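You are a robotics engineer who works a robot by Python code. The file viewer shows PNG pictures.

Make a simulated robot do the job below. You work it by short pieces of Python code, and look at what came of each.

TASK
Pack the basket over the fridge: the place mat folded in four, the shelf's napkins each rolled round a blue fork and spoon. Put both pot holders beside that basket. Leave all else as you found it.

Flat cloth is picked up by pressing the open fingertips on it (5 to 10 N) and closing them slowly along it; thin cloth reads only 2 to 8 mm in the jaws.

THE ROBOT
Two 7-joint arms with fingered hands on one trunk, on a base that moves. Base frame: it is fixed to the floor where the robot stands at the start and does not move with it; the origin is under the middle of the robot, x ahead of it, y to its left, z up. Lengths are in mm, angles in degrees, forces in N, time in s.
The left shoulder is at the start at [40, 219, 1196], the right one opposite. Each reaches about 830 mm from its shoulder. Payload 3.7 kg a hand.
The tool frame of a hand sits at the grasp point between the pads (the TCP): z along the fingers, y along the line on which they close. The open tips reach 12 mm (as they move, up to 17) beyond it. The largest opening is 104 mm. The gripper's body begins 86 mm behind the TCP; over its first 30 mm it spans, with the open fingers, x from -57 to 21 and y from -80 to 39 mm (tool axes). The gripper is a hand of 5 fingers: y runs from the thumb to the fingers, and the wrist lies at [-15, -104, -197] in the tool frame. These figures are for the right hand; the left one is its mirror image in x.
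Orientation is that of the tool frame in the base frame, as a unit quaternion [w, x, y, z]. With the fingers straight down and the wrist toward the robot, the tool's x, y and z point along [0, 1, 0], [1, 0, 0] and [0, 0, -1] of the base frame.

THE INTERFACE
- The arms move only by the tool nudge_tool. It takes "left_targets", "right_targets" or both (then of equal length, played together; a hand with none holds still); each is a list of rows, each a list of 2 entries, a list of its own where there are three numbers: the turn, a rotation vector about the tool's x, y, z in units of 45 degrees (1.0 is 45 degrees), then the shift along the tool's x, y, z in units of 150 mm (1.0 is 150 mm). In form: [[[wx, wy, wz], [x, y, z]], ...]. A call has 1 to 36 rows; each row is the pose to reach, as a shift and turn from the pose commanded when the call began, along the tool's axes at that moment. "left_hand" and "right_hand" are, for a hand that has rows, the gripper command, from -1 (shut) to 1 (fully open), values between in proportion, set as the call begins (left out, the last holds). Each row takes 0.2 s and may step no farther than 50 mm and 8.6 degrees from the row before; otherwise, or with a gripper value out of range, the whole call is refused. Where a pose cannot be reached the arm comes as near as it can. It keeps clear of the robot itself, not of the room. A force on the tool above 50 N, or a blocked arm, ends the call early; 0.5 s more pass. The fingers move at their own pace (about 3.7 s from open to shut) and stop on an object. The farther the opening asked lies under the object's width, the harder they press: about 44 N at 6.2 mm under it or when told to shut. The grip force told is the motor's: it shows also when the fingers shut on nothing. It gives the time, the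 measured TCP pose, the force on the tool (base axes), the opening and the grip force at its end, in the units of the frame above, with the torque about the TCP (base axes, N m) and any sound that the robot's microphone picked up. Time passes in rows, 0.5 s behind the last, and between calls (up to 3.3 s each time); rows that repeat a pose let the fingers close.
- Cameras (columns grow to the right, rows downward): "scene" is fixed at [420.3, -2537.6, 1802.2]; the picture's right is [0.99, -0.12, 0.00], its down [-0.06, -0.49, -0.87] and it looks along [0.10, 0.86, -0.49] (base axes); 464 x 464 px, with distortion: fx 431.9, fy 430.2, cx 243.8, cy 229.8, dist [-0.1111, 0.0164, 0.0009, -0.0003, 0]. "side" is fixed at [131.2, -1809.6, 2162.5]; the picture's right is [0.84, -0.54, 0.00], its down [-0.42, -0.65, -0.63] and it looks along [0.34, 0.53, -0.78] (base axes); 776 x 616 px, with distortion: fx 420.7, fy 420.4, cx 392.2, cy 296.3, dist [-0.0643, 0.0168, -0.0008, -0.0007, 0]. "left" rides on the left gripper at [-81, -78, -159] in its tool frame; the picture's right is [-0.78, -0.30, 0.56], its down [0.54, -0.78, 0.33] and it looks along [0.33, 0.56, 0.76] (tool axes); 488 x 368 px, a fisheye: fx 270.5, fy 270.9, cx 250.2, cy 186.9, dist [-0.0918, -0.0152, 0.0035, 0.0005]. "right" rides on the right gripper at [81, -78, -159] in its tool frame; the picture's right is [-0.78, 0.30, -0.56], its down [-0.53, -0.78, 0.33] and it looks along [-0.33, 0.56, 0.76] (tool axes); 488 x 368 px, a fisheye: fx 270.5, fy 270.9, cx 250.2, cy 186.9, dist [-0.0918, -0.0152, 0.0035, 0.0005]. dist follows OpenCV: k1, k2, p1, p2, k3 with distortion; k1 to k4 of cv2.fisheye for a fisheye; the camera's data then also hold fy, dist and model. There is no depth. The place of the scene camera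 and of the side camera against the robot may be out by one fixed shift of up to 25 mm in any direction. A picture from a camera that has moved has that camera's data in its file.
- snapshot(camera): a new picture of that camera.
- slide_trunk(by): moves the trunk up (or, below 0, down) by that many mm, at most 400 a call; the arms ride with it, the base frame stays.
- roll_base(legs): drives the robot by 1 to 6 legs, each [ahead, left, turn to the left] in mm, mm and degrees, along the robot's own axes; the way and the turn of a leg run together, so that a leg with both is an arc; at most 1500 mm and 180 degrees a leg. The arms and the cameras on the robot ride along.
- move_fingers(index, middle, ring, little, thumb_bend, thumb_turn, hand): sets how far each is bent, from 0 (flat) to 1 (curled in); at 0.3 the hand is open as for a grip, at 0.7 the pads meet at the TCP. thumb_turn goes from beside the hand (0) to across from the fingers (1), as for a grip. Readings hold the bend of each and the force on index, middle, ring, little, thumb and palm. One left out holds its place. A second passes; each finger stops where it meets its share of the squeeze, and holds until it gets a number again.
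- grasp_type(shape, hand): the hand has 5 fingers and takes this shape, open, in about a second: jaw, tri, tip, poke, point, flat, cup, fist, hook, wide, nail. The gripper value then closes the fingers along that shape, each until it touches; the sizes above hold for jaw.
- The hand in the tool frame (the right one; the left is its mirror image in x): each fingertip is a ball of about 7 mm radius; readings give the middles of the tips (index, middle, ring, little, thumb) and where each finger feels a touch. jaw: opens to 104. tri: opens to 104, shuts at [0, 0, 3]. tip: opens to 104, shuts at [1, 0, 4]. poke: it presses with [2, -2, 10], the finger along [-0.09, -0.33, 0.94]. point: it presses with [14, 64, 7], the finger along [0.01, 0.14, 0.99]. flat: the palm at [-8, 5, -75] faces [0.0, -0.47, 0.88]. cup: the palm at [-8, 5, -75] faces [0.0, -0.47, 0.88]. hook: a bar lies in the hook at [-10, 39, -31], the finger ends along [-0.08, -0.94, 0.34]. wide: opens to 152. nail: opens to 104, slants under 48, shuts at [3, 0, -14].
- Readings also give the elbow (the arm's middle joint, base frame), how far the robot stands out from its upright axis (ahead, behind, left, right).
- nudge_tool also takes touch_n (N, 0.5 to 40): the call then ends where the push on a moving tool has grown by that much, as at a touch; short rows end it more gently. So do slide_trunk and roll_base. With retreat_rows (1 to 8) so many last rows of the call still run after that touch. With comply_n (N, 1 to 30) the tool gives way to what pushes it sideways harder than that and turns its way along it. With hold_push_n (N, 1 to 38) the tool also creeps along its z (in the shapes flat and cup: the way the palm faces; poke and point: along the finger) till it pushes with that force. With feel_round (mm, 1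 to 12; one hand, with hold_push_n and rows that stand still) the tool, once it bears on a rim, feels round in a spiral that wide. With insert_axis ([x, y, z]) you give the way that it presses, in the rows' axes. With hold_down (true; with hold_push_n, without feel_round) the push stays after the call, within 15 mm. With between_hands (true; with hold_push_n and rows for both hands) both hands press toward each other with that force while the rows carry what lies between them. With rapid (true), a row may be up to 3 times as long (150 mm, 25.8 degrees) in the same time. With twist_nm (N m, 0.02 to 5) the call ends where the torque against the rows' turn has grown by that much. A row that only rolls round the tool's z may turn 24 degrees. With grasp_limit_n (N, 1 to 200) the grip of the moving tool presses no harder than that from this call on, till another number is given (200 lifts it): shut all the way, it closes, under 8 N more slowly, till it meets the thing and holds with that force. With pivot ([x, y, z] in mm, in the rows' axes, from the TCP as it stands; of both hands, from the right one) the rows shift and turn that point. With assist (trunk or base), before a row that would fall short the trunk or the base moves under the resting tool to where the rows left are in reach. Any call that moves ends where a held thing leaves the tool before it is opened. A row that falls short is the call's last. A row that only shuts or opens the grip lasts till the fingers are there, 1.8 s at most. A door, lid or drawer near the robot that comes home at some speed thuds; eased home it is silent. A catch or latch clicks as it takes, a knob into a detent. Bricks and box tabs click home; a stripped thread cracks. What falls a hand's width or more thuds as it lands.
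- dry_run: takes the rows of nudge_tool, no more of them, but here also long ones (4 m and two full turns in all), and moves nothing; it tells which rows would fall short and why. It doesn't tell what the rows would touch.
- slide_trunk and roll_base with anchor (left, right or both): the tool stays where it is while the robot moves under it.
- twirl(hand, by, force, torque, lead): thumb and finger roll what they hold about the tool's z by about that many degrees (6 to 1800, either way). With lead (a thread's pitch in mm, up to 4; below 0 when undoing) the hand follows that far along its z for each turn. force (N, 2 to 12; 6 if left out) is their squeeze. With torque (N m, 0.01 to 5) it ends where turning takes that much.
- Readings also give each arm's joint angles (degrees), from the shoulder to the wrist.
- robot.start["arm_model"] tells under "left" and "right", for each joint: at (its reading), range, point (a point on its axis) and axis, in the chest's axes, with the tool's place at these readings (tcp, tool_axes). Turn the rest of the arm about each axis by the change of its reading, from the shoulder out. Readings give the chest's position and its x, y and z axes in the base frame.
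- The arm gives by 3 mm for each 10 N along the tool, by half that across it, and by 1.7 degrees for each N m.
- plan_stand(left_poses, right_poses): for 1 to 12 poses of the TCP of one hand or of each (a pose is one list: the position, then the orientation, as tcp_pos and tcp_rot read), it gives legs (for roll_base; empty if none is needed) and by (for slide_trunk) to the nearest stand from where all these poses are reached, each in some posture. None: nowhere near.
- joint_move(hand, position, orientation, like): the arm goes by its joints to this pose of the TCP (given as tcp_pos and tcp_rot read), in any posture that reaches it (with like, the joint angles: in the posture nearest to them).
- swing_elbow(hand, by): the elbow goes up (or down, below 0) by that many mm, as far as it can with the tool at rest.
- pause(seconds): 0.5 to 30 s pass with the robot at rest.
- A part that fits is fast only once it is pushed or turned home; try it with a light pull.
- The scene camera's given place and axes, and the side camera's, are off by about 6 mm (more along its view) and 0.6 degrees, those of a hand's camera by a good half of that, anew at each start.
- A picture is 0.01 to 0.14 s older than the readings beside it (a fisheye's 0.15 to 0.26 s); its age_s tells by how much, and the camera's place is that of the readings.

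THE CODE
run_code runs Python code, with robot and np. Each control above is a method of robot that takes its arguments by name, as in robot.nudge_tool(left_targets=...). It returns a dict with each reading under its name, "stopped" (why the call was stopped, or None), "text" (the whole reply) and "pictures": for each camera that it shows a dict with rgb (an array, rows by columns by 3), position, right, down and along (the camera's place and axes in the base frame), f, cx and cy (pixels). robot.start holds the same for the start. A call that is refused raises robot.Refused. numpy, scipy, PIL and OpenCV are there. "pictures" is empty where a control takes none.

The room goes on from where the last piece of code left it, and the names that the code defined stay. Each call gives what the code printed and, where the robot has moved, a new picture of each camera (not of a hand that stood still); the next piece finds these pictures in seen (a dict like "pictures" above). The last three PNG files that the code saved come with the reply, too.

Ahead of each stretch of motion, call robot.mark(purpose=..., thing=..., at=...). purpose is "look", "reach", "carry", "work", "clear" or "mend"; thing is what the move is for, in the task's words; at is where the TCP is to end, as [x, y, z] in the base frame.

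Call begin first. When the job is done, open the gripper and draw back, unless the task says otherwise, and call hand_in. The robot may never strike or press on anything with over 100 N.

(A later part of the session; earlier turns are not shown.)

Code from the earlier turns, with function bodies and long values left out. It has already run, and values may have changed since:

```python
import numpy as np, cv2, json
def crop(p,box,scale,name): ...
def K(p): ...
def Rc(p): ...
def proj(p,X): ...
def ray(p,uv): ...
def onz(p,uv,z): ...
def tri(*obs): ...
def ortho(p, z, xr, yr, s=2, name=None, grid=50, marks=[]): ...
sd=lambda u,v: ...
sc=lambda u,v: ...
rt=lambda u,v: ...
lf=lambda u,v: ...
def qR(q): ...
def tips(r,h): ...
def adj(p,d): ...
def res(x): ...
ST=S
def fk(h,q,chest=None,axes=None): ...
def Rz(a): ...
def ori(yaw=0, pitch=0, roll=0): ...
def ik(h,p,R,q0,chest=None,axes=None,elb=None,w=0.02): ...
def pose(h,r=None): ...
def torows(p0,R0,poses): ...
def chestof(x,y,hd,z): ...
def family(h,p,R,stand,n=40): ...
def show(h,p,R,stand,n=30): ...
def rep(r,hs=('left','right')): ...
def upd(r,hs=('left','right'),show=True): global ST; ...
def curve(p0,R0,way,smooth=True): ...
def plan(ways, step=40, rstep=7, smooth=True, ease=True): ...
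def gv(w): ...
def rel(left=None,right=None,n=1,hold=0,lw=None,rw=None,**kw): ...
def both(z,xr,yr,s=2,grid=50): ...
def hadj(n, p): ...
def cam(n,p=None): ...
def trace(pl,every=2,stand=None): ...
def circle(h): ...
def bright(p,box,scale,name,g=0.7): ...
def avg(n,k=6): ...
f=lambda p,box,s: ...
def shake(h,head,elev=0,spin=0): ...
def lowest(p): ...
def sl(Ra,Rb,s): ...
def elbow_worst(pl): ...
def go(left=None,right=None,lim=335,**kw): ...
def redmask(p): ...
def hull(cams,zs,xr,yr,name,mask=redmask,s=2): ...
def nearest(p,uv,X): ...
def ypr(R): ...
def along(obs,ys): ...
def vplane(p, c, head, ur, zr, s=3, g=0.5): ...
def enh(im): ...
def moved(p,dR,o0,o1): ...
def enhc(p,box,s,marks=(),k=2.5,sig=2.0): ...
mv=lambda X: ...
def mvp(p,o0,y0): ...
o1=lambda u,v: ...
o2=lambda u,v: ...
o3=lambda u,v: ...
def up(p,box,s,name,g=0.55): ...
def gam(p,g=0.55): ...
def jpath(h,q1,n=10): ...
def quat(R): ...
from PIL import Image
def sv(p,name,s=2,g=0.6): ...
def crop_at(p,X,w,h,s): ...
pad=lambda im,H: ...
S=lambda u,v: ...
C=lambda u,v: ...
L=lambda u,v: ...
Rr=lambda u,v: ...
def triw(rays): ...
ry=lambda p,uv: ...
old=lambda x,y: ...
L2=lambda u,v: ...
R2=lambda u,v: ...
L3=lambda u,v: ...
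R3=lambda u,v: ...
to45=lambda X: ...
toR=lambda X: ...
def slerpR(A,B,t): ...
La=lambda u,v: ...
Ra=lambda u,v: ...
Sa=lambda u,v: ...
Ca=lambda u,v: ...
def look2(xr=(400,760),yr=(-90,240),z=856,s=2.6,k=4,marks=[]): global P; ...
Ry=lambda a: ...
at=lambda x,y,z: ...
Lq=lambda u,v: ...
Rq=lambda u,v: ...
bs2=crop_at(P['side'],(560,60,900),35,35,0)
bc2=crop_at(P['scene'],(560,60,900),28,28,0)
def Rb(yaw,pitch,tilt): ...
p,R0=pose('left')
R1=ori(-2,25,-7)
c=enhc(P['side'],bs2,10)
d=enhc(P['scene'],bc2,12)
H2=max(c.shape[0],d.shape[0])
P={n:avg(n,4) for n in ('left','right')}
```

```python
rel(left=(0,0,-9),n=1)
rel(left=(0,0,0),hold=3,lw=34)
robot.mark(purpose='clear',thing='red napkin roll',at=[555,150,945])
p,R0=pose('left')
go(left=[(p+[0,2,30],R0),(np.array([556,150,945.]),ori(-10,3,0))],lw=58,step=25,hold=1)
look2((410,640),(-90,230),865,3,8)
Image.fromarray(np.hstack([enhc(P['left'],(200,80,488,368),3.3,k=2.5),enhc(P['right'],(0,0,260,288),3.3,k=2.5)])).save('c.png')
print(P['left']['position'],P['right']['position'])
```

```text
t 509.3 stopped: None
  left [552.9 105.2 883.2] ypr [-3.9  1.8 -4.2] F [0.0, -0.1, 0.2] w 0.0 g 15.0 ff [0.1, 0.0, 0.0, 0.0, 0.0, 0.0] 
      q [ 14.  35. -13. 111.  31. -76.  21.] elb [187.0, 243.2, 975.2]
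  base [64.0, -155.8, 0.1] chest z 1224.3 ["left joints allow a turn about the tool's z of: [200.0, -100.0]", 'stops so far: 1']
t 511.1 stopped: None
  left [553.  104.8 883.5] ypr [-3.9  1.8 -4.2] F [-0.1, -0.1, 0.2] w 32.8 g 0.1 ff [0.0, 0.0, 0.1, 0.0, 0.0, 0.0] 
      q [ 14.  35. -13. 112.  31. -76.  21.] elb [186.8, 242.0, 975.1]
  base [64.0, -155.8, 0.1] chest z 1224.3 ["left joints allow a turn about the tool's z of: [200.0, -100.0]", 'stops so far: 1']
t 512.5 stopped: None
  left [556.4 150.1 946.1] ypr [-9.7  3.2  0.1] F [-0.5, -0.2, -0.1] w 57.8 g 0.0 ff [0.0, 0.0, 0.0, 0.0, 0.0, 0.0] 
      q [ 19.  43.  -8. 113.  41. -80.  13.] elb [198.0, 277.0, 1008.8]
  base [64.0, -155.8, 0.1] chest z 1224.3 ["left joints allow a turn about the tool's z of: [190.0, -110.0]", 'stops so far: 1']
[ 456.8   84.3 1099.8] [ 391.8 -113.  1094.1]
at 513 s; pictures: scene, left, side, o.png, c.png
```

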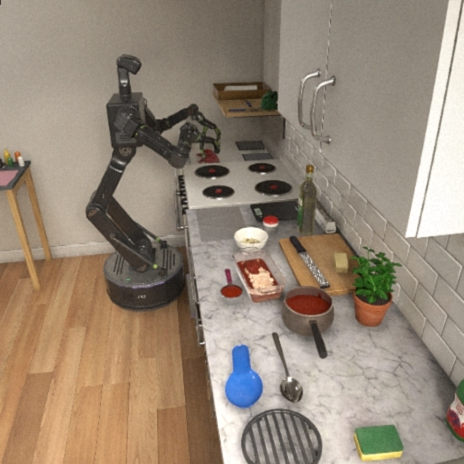

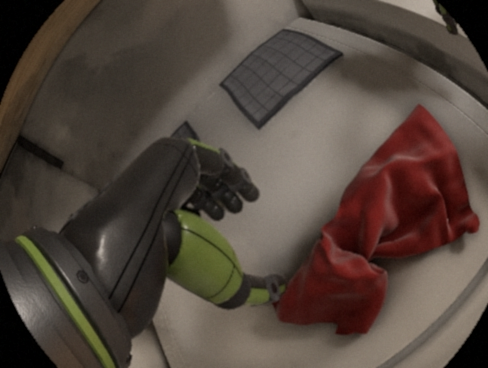

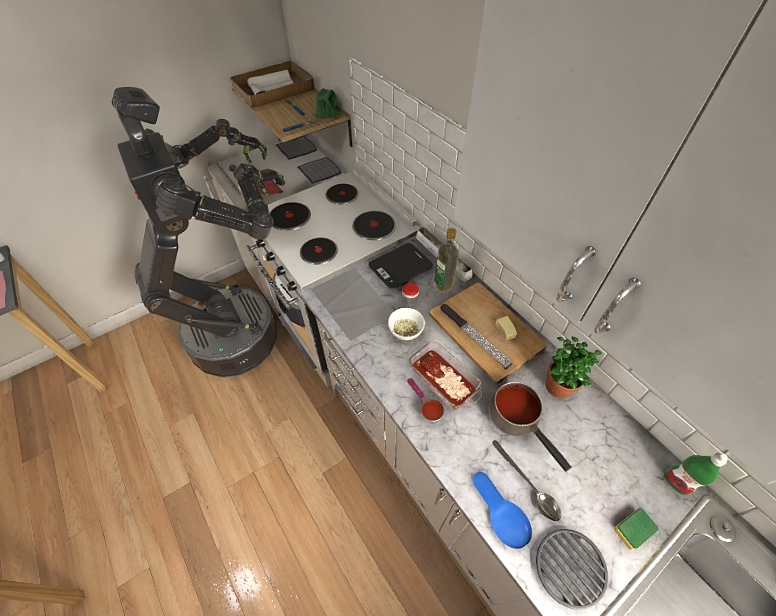

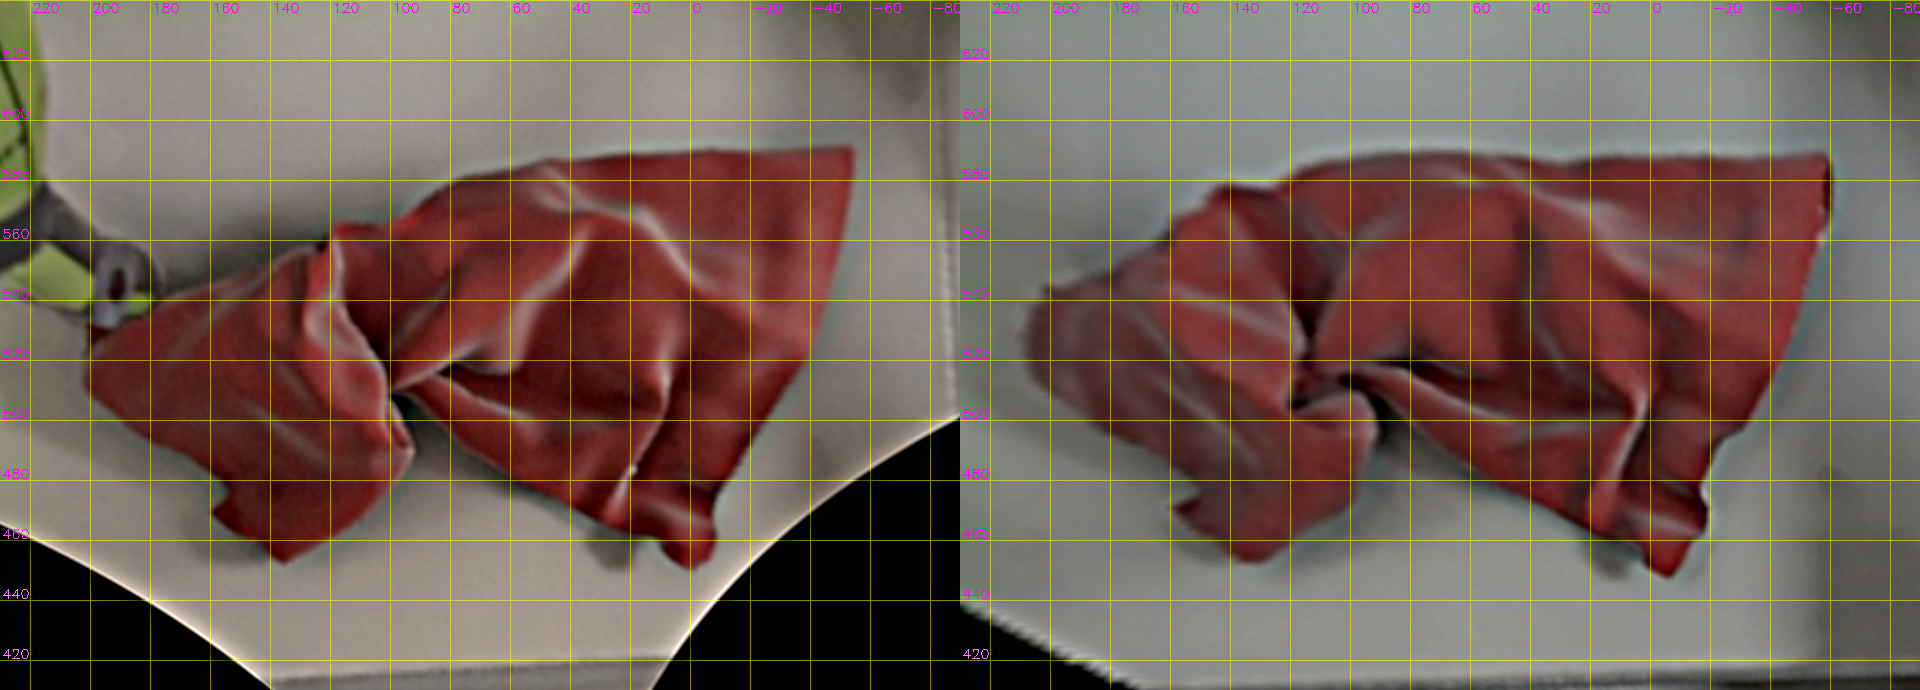

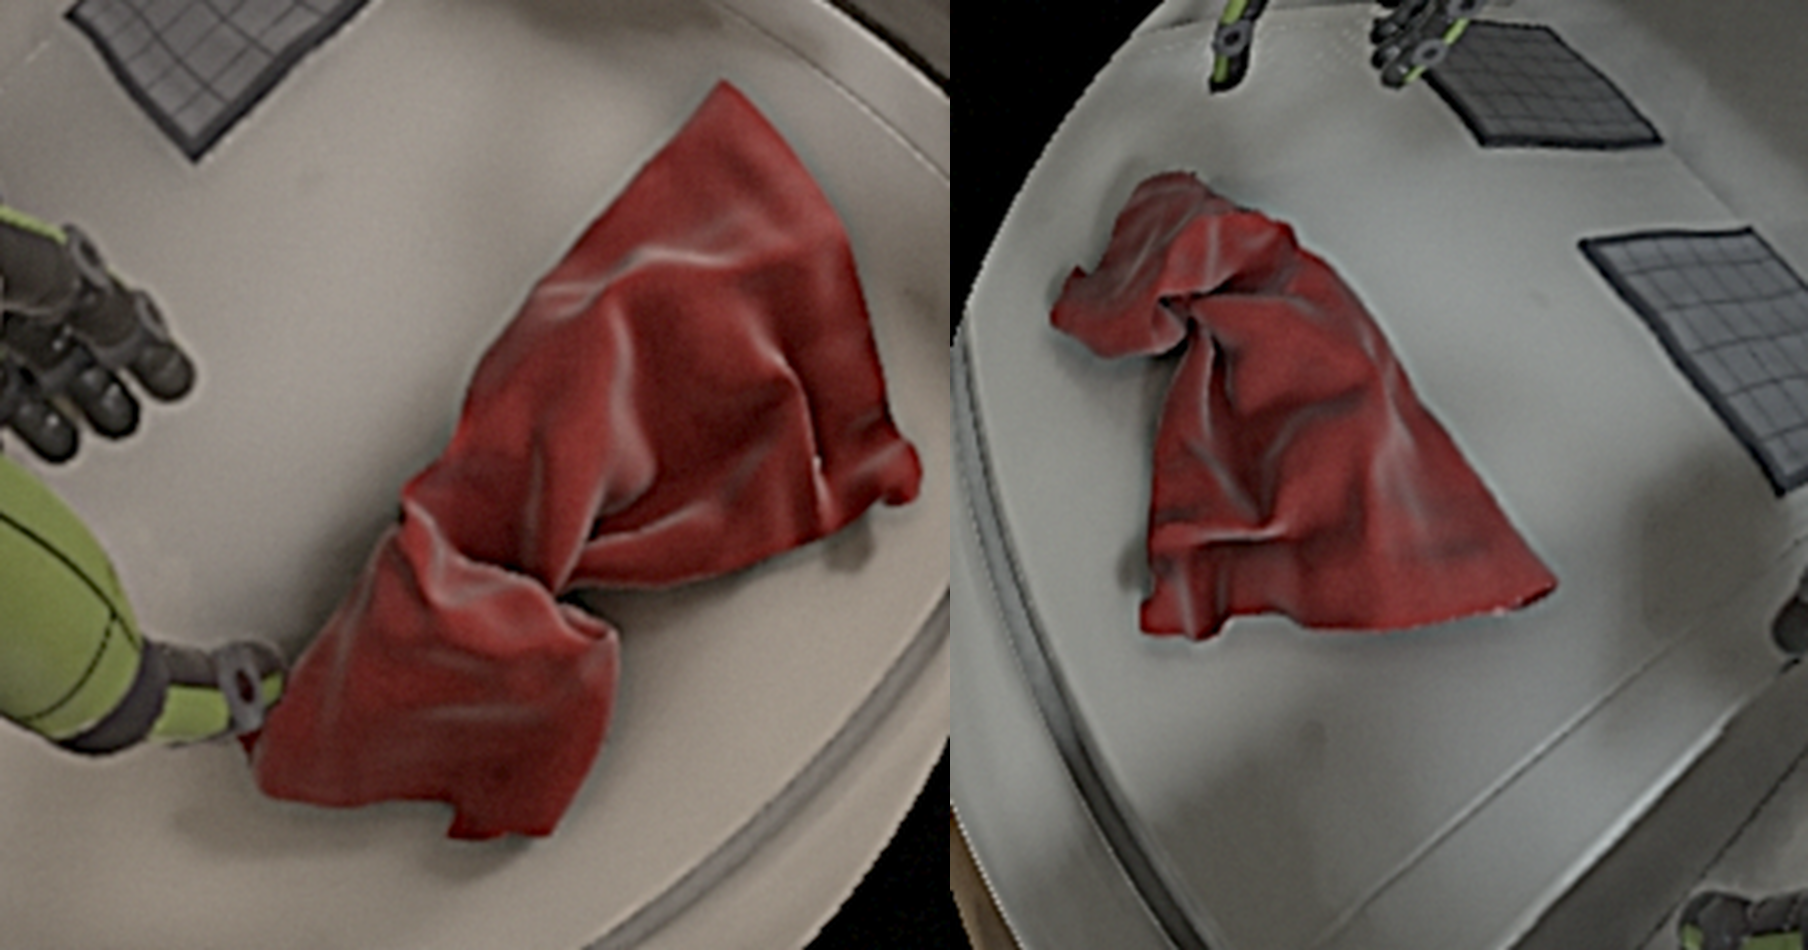

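```python
RL=ori(-55,3,0); RR=ori(66,2,0)
wl=[(np.array([520,145,930.]),ori(-32,3,0)),(np.array([480,131,897.]),RL)]
wr=[(np.array([500,-70,935.]),ori(45,7,0)),(np.array([486,14,893.]),RR)]
pl=plan({'left':wl+[(np.array([480,131,862.]),RL)],'right':wr+[(np.array([486,14,862.]),RR)]})
print([int(np.linalg.norm(a+A@[-81,-78,-159]-b-B@[81,-78,-159])) for (a,A),(b,B) in zip(pl['left'],pl['right'])], elbow_worst(pl)); trace(pl,2)
Image.fromarray(enhc(P['left'],(270,190,420,350),6.5,k=2.5)).save('l.png')
```

```text
[208, 208, 207, 205, 195, 181, 177, 185, 185] 311.5628794516628
l [551. 150. 945.] [ 18.  44.  -8. 113.  44. -78.  10.] 0.0 E [ 194.  282. 1010.] W [ 442.  190. 1136.]
l [530. 147. 936.] [ 14.  47.  -5. 112.  56. -74.  -4.] 0.0 E [ 175.  296. 1017.] W [ 433.  210. 1127.]
l [506. 141. 924.] [ 10.  49.  -4. 112.  66. -73. -18.] 0.0 E [ 160.  304. 1022.] W [ 426.  224. 1115.]
l [482. 132. 905.] [  7.  50.  -4. 111.  74. -73. -33.] 0.0 E [ 149.  307. 1022.] W [ 422.  231. 1097.]
l [480. 131. 862.] [  5.  47.  -6. 105.  74. -70. -41.] 0.0 E [ 143.  297. 1010.] W [ 427.  233. 1054.]
r [ 521. -131.  954.] [ 57.  26. -74. 117.  24. -75.  56.] 0.0 E [ 354. -493. 1069.] W [ 403. -209. 1127.]
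r [506. -91. 942.] [ 59.  21. -76. 112.  31. -69.  47.] 0.0 E [ 365. -471. 1073.] W [ 413. -186. 1122.]
r [495. -42. 926.] [ 61.  15. -79. 103.  39. -63.  37.] 0.0 E [ 378. -434. 1077.] W [ 428. -147. 1113.]
r [487.  10. 903.] [ 62.   6. -82.  90.  48. -57.  22.] 0.0 E [ 386. -384. 1080.] W [ 447.  -98. 1095.]
r [486.  14. 862.] [ 60.   4. -84.  84.  50. -52.  16.] 0.0 E [ 379. -377. 1066.] W [ 454.  -94. 1055.]
at 513 s; pictures: l.png
```

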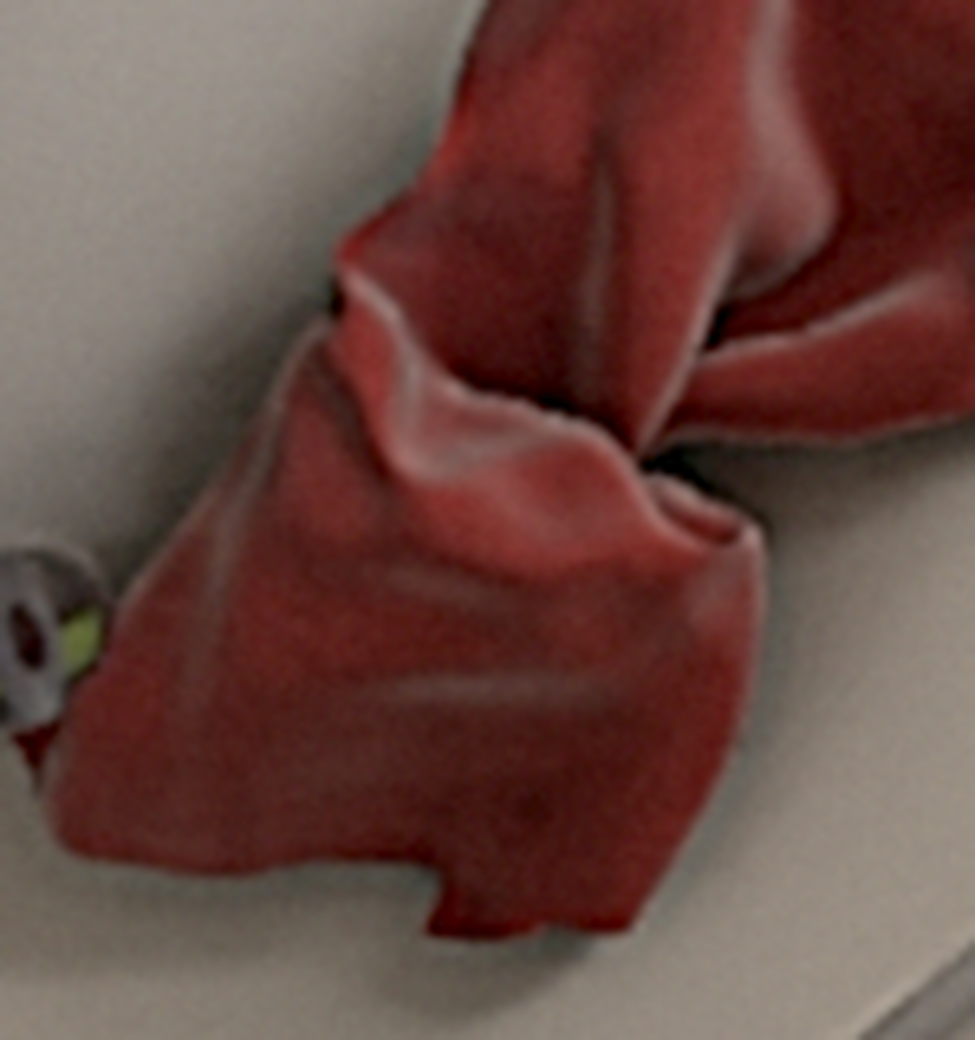

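```python
robot.mark(purpose='mend',thing='red napkin',at=[480,131,862])
go(left=wl,right=wr,lw=32,rw=32,hold=1,grasp_limit_n=200)
T=np.r_[tips(ST,'left'),tips(ST,'right')]; print(T)
look2((420,620),(-70,220),857,3,6,list(T))
```

```text
t 514.8 stopped: None
  left [479.3 131.2 896.6] ypr [-55.1   2.8  -0. ] F [-0.2, -0.1, 0.2] w 30.0 g 0.1 ff [0.0, 0.1, 0.0, 0.0, 0.1, 0.0] 
      q [  7.  51.  -6. 109.  77. -72. -37.] elb [148.0, 310.0, 1029.0]
  right [485.9  13.2 892.7] ypr [66.1  2.  -0.2] F [0.2, 0.2, 0.1] w 32.6 g 0.2 ff [0.0, 0.1, 0.0, 0.0, 0.0, 0.0] 
      q [ 63.   5. -83.  88.  51. -55.  18.] elb [387.2, -383.1, 1082.0]
  base [64.0, -155.8, 0.1] chest z 1225.1 ["left joints allow a turn about the tool's z of: [160.0, -140.0]", "right joints allow a turn about the tool's z of: [90.0, -80.0]", 'stops so far: 1']
[[487.4 108.5 894.1]
 [501.5 118.7 893.9]
 [515.3 128.  897.5]
 [528.9 136.3 910.2]
 [465.8 150.1 892.5]
 [489.8  36.9 889.5]
 [505.6  30.5 889.6]
 [520.7  22.8 892.5]
 [534.1  18.2 905.6]
 [475.9  -8.5 888.3]]
at 515 s; pictures: scene, right, left, side, o.png
```

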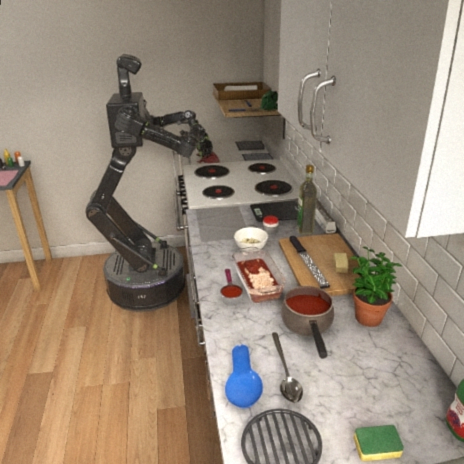

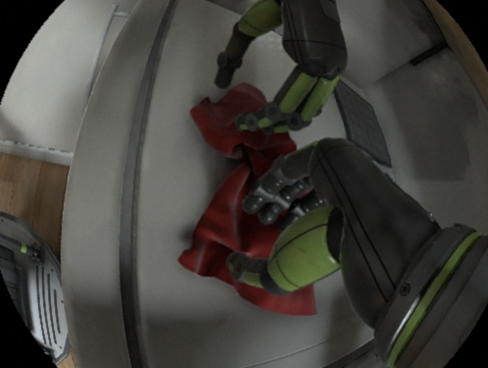

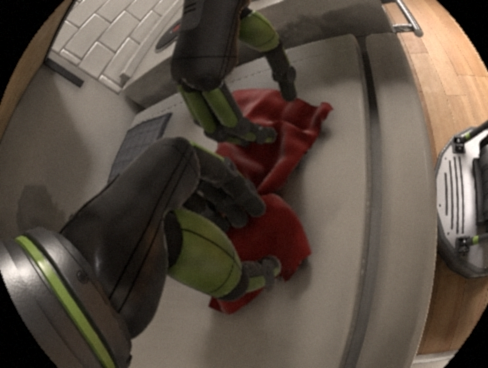

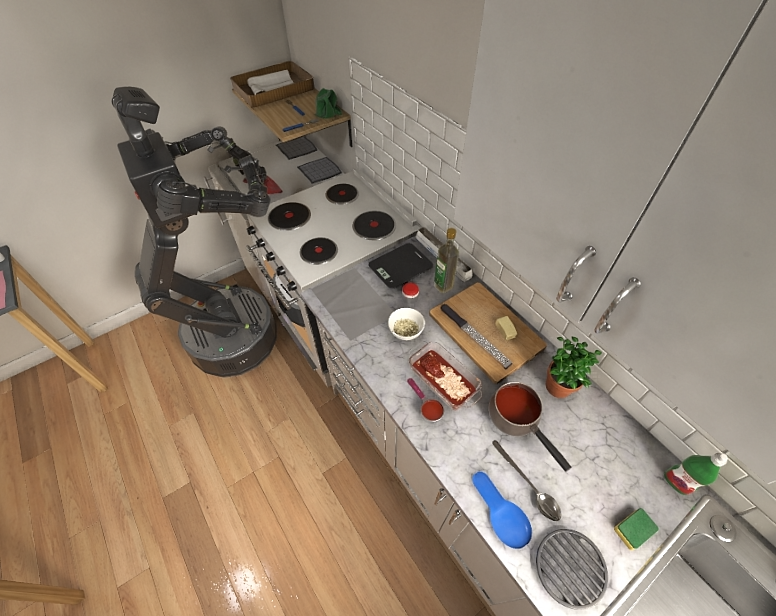

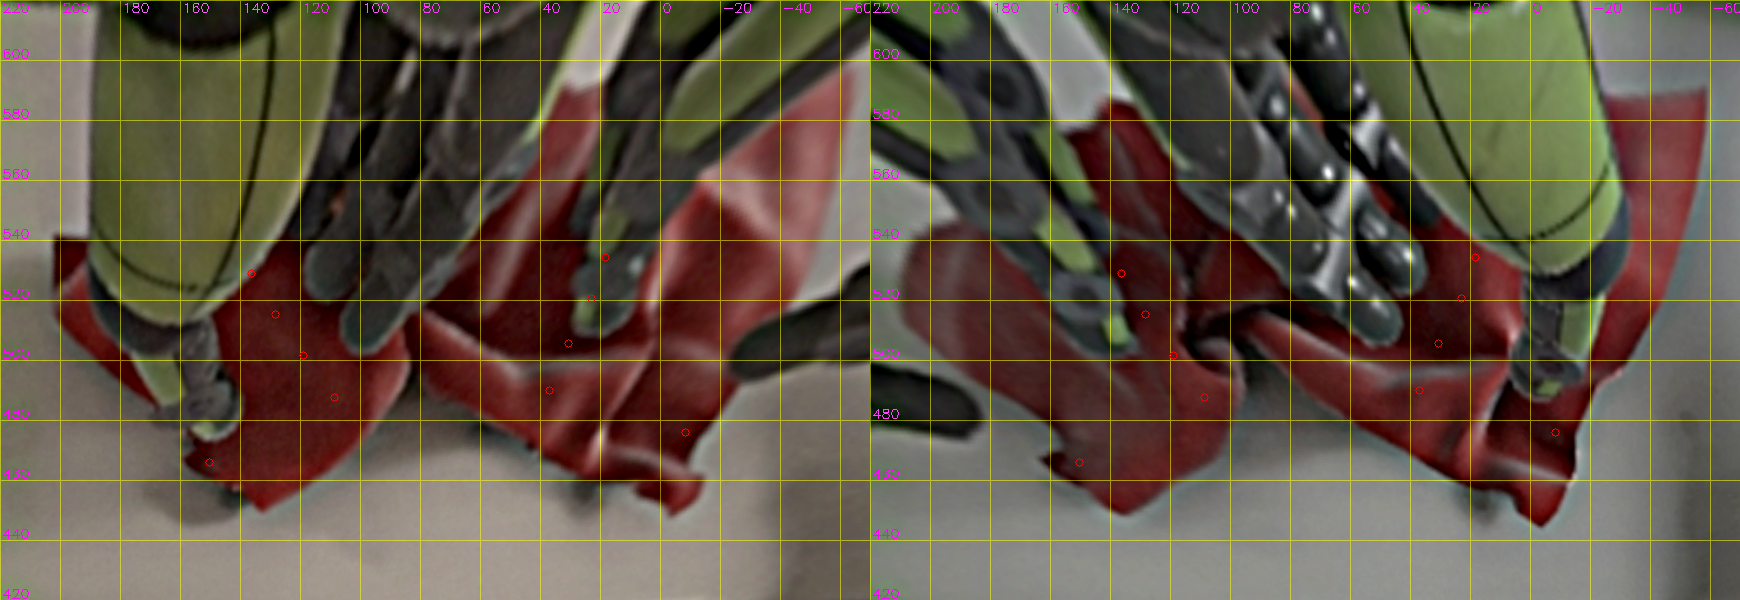

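```python
import inspect
for h in ('left','right'):
    p,R=pose(h); print(h,p.round(1),np.round(ypr(R),1)); print(np.round(tips(ST,h),0))
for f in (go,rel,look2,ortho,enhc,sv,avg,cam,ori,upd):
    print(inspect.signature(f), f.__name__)
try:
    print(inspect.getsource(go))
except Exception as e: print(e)
look2((400,720),(-130,300),853,2,3,[])
```

```text
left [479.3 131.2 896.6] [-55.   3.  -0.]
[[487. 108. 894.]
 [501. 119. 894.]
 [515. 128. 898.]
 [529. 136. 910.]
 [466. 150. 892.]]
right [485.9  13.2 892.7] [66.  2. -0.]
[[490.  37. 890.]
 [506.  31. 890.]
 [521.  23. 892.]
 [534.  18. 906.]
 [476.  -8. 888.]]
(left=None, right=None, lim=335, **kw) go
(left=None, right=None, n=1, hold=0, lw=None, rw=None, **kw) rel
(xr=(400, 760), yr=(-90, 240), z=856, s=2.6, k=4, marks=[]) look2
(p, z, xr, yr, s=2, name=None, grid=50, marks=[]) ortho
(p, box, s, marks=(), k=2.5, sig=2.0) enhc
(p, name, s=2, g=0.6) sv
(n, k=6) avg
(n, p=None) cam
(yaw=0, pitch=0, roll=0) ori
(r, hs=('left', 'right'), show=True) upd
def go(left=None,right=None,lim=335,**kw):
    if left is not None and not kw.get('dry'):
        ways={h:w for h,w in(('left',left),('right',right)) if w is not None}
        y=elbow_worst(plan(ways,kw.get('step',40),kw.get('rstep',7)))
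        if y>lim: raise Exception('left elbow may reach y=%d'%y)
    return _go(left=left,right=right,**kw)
at 515 s; pictures: o.png
```

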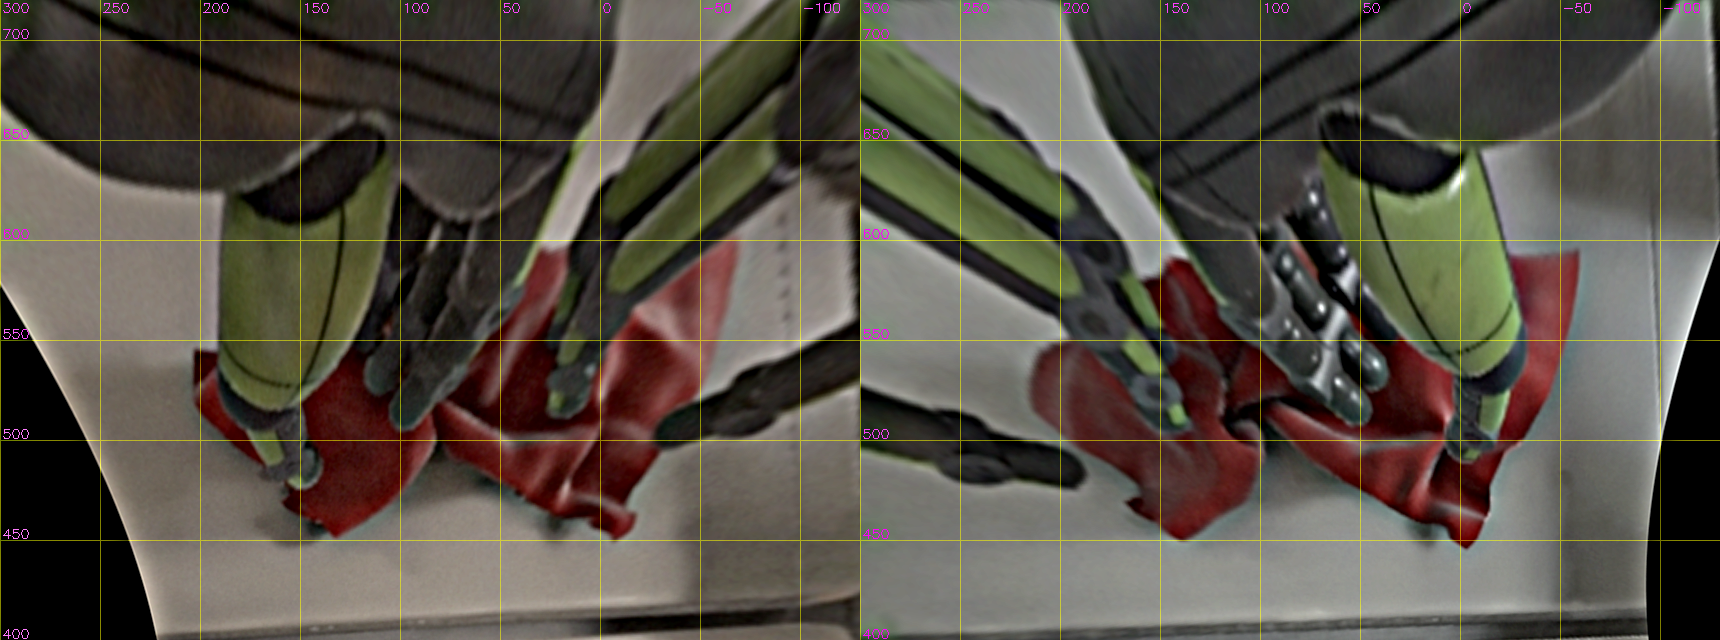

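```python
sv(avg('left',4),'l.png',2); sv(avg('right',4),'r.png',2)
s=avg('side',3)
print(proj(s,np.array([520,80,860.])))
sv(s,'s.png',1.5)
```

```text
[[258.6 181.5]]
at 515 s; pictures: l.png, r.png, s.png
```

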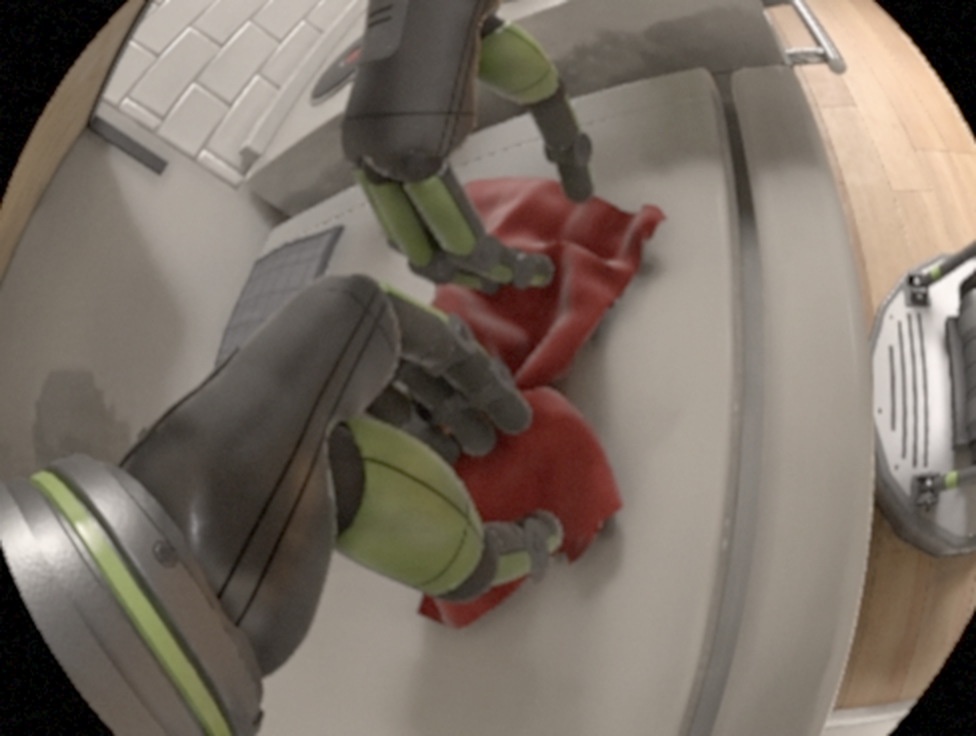

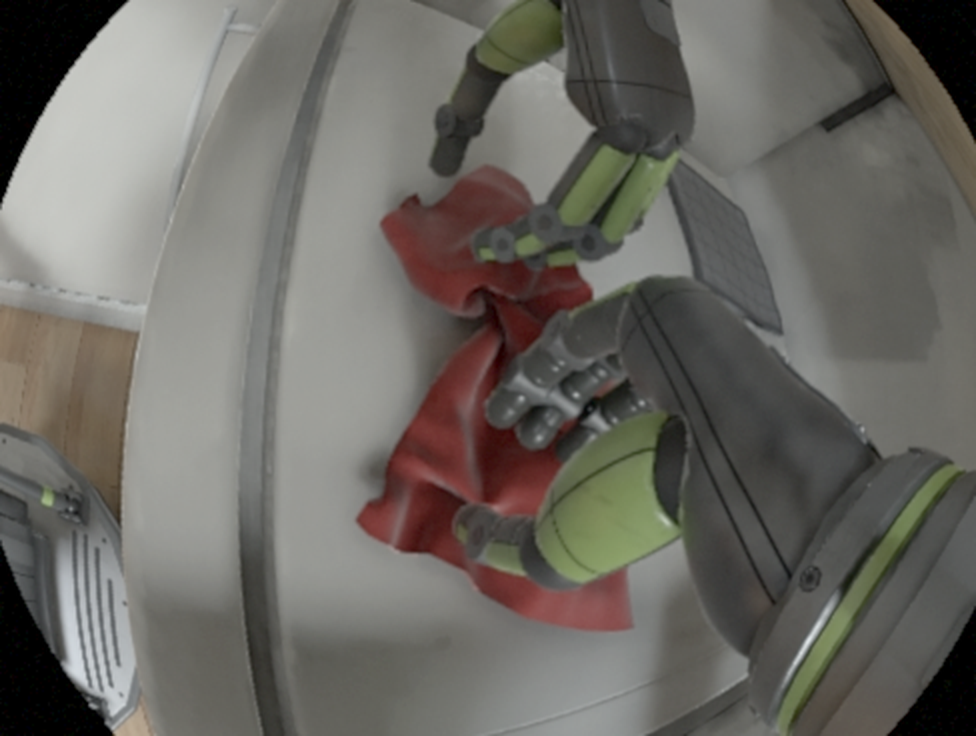

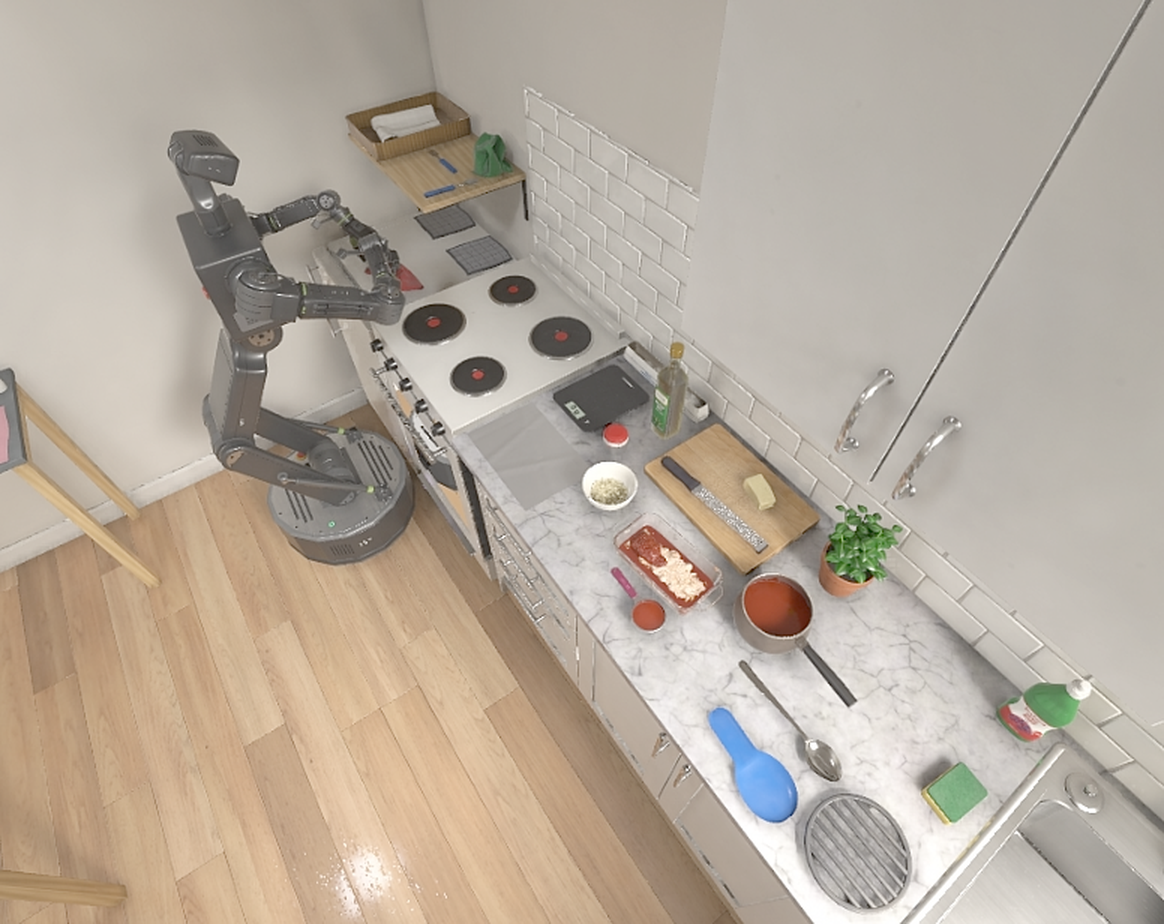

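```python
robot.mark(purpose='mend',thing='red napkin',at=[482,127,863])
pl,Rl=pose('left'); pr,Rr=pose('right')
r=go(left=[(np.array([481,127,868.]),Rl)],right=[(np.array([485,16,868.]),Rr)],step=14,touch_n=3)
r=rel(left=(0,0,0),right=(0,0,0),hold=2,hold_push_n=6)
look2((400,640),(-90,240),853,2.6,3,[])
sv(P['left'],'l.png',2); sv(P['right'],'r.png',2)
```

```text
t 516.3 stopped: None
  left [480.8 126.9 869.1] ypr [-55.1   2.8   0.1] F [-0.6, -0.1, 1.9] w 30.0 g 0.0 ff [0.1, 0.0, 0.1, 0.0, 0.0, 0.0] 
      q [  6.  49.  -8. 107.  75. -69. -39.] elb [146.2, 302.1, 1019.0]
  right [485.   16.5 868.2] ypr [66.   2.  -0.2] F [-0.2, -0.1, 0.0] w 32.6 g 0.1 ff [0.0, 0.1, 0.0, 0.1, 0.1, 0.0] 
      q [ 60.   4. -84.  85.  50. -53.  17.] elb [380.9, -378.1, 1070.1]
  base [64.0, -155.8, 0.1] chest z 1225.1 ["left joints allow a turn about the tool's z of: [160.0, -140.0]", "right joints allow a turn about the tool's z of: [80.0, -80.0]", 'stops so far: 1']
t 517.4 stopped: None
  left [480.8 126.1 867.9] ypr [-55.2   2.9   0.3] F [-0.9, -0.4, 3.8] w 30.2 g 0.1 ff [0.1, 0.0, 0.0, 0.1, 0.0, 0.1] 
      q [  6.  49.  -8. 107.  75. -69. -40.] elb [146.0, 301.2, 1018.0]
  right [485.2  17.3 865.1] ypr [66.1  2.  -0.2] F [-0.6, -1.3, 7.5] w 33.2 g 0.1 ff [0.0, 0.0, 0.0, 0.1, 1.5, 0.0] 
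      q [ 60.   4. -84.  84.  50. -52.  17.] elb [380.0, -376.2, 1069.1]
  base [64.0, -155.8, 0.1] chest z 1225.2 ["left joints allow a turn about the tool's z of: [160.0, -150.0]", "right joints allow a turn about the tool's z of: [80.0, -80.0]", 'stops so far: 1']
at 518 s; pictures: scene, right, left, side, o.png, l.png, r.png
```

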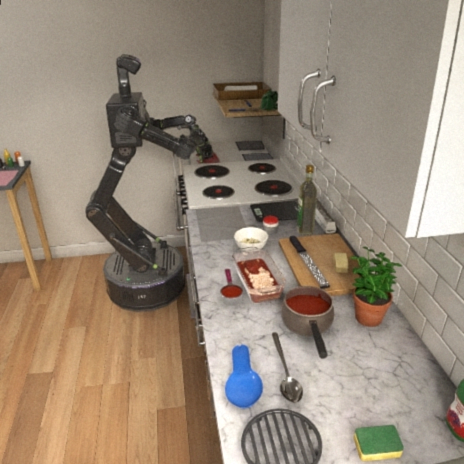

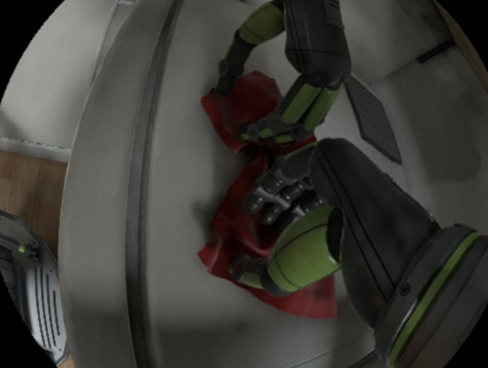

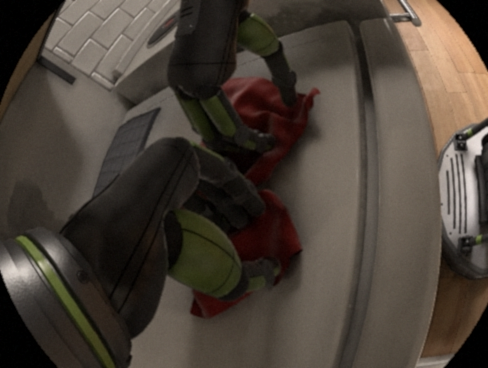

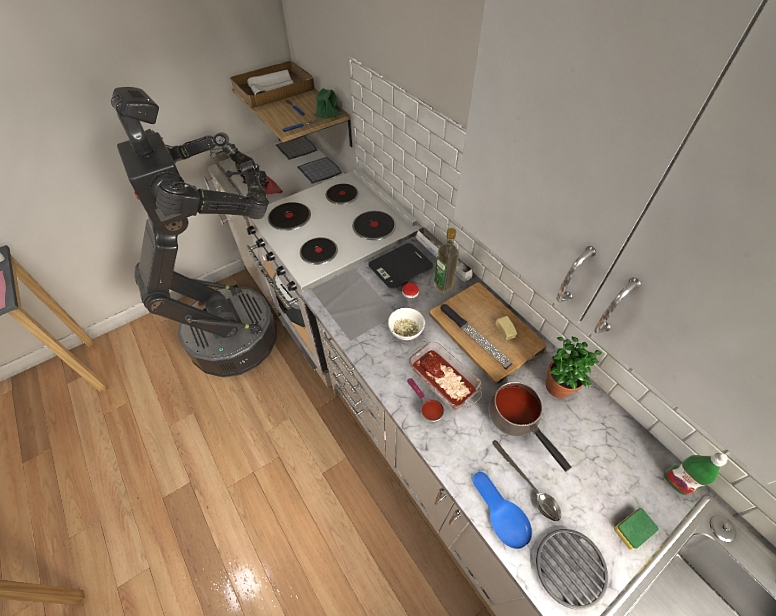

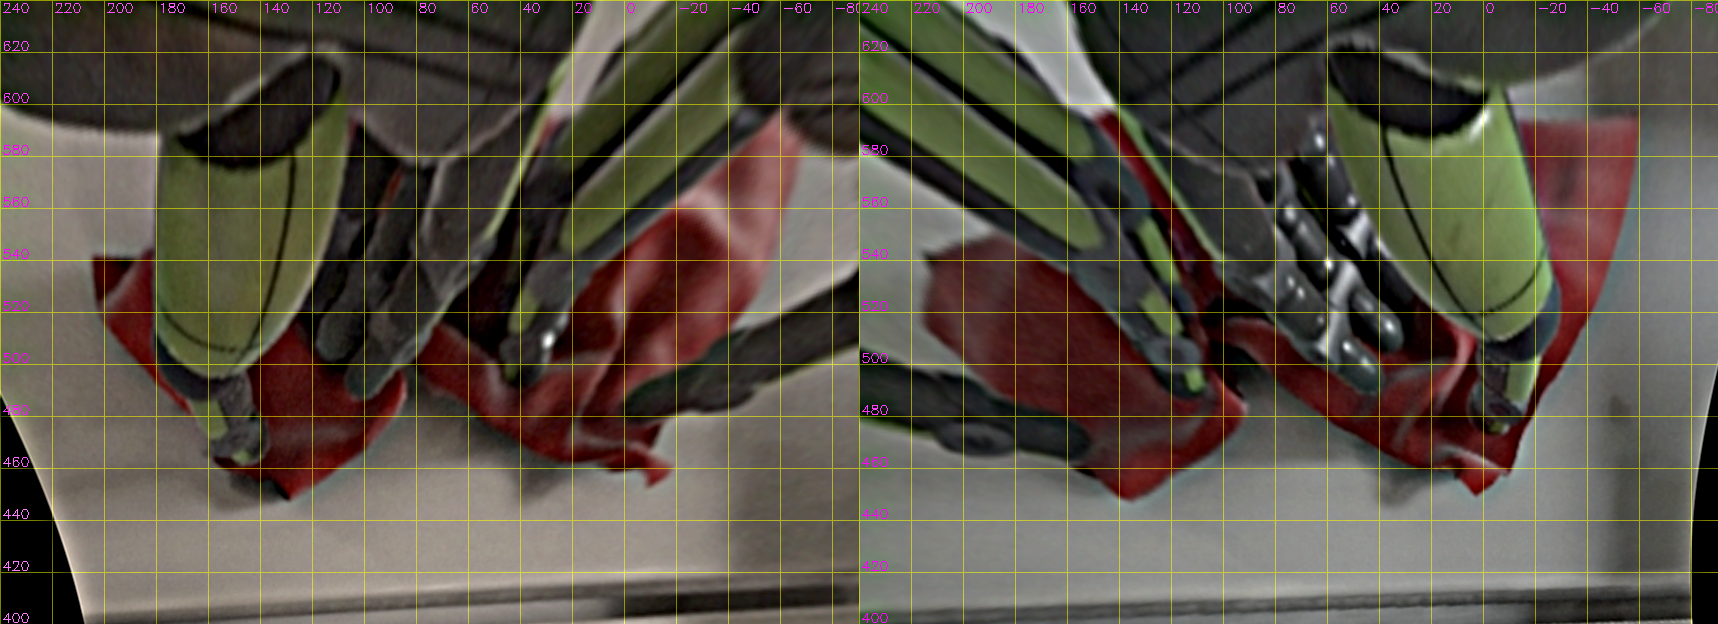

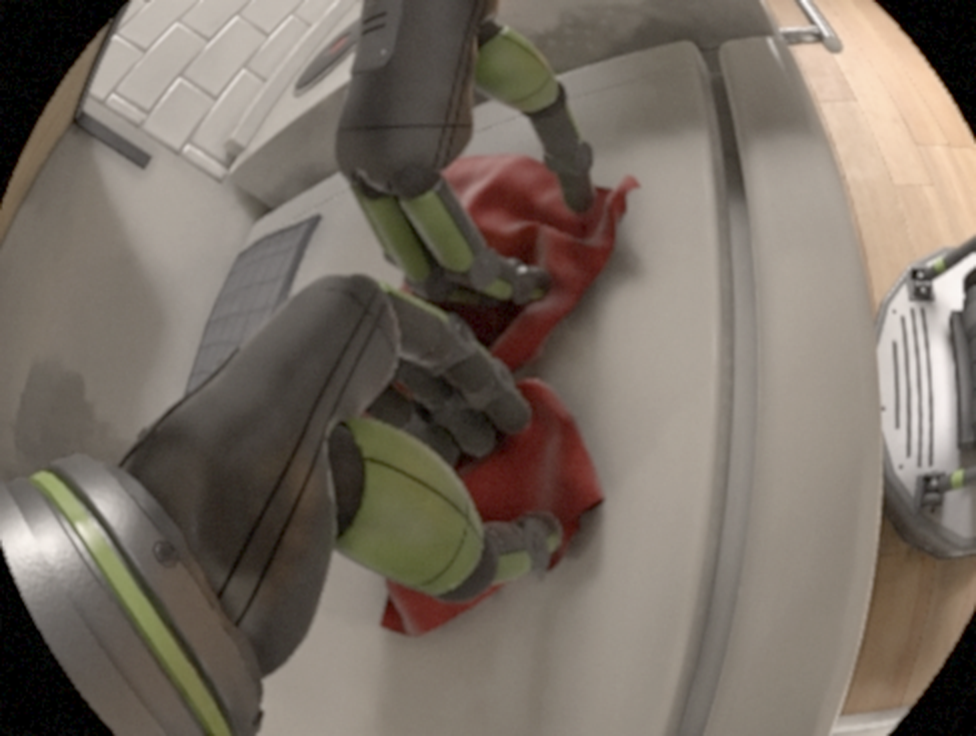

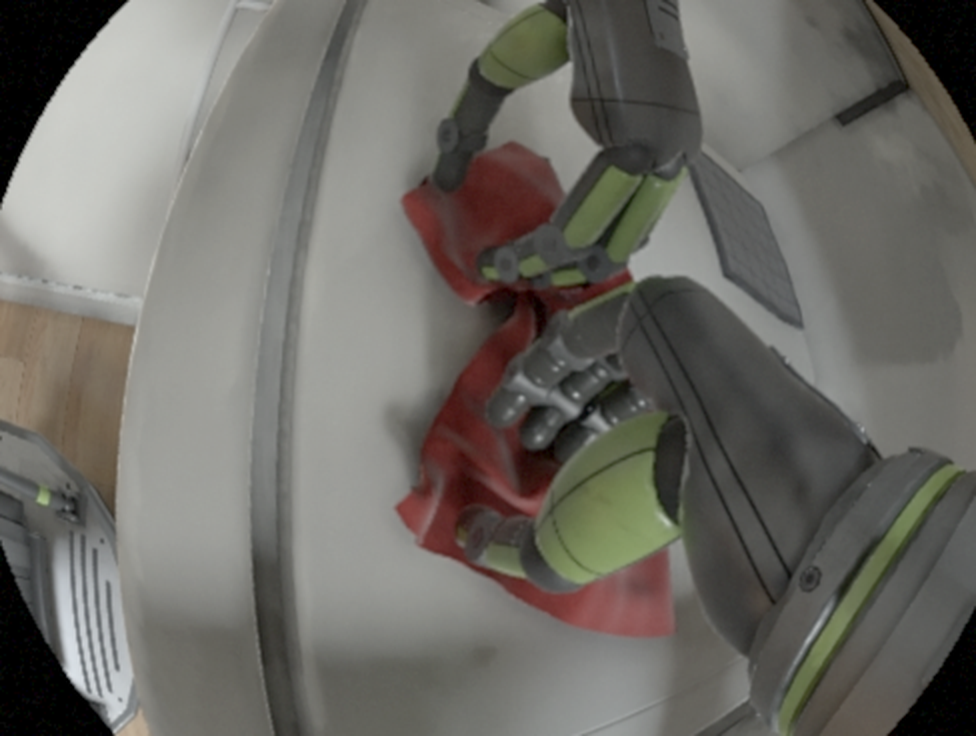

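```python
r=rel(left=(0,0,0),right=(0,0,0),hold=7,hold_push_n=7,lw=0,rw=0)
r=rel(left=(0,3,22),right=(0,-3,22),n=3)
look2((400,640),(-90,240),853,2.6,3,[])
sv(P['left'],'l.png',2); sv(P['right'],'r.png',2)
```

```text
t 521.5 stopped: None
  left [481.6 126.5 859.6] ypr [-55.1   2.8   0.2] F [-0.7, 0.3, 6.7] w 0.0 g 43.8 ff [0.0, 0.1, 0.0, 0.0, 0.0, 0.0] 
      q [  6.  48.  -8. 106.  74. -68. -40.] elb [145.1, 299.3, 1015.9]
  right [485.6  17.7 864.7] ypr [66.1  2.4 -0.2] F [-0.1, -0.6, 6.9] w 0.0 g 44.4 ff [0.1, 0.0, 0.1, 0.0, 0.0, 0.0] 
      q [ 60.   4. -84.  85.  49. -52.  17.] elb [379.9, -377.0, 1068.1]
  base [64.0, -155.8, 0.1] chest z 1225.1 ["left joints allow a turn about the tool's z of: [160.0, -150.0]", "right joints allow a turn about the tool's z of: [80.0, -80.0]", 'stops so far: 1']
t 522.6 stopped: None
  left [481.3 130.  878.1] ypr [-55.1   2.8  -0. ] F [-0.2, -0.3, 0.1] w 0.0 g 44.2 ff [0.0, 0.0, 0.0, 0.1, 0.1, 0.1] 
      q [  7.  50.  -7. 107.  76. -70. -39.] elb [146.9, 306.0, 1023.0]
  right [485.2  13.9 882.2] ypr [66.   2.  -0.2] F [0.3, -0.2, -0.2] w 0.0 g 43.5 ff [0.0, 0.0, 0.0, 0.0, 0.1, 0.0] 
      q [ 61.   5. -83.  87.  50. -54.  18.] elb [384.0, -381.9, 1074.8]
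  base [64.0, -155.8, 0.1] chest z 1225.1 ["left joints allow a turn about the tool's z of: [160.0, -140.0]", "right joints allow a turn about the tool's z of: [80.0, -80.0]", 'stops so far: 1']
at 523 s; pictures: scene, right, left, side, o.png, l.png, r.png
```

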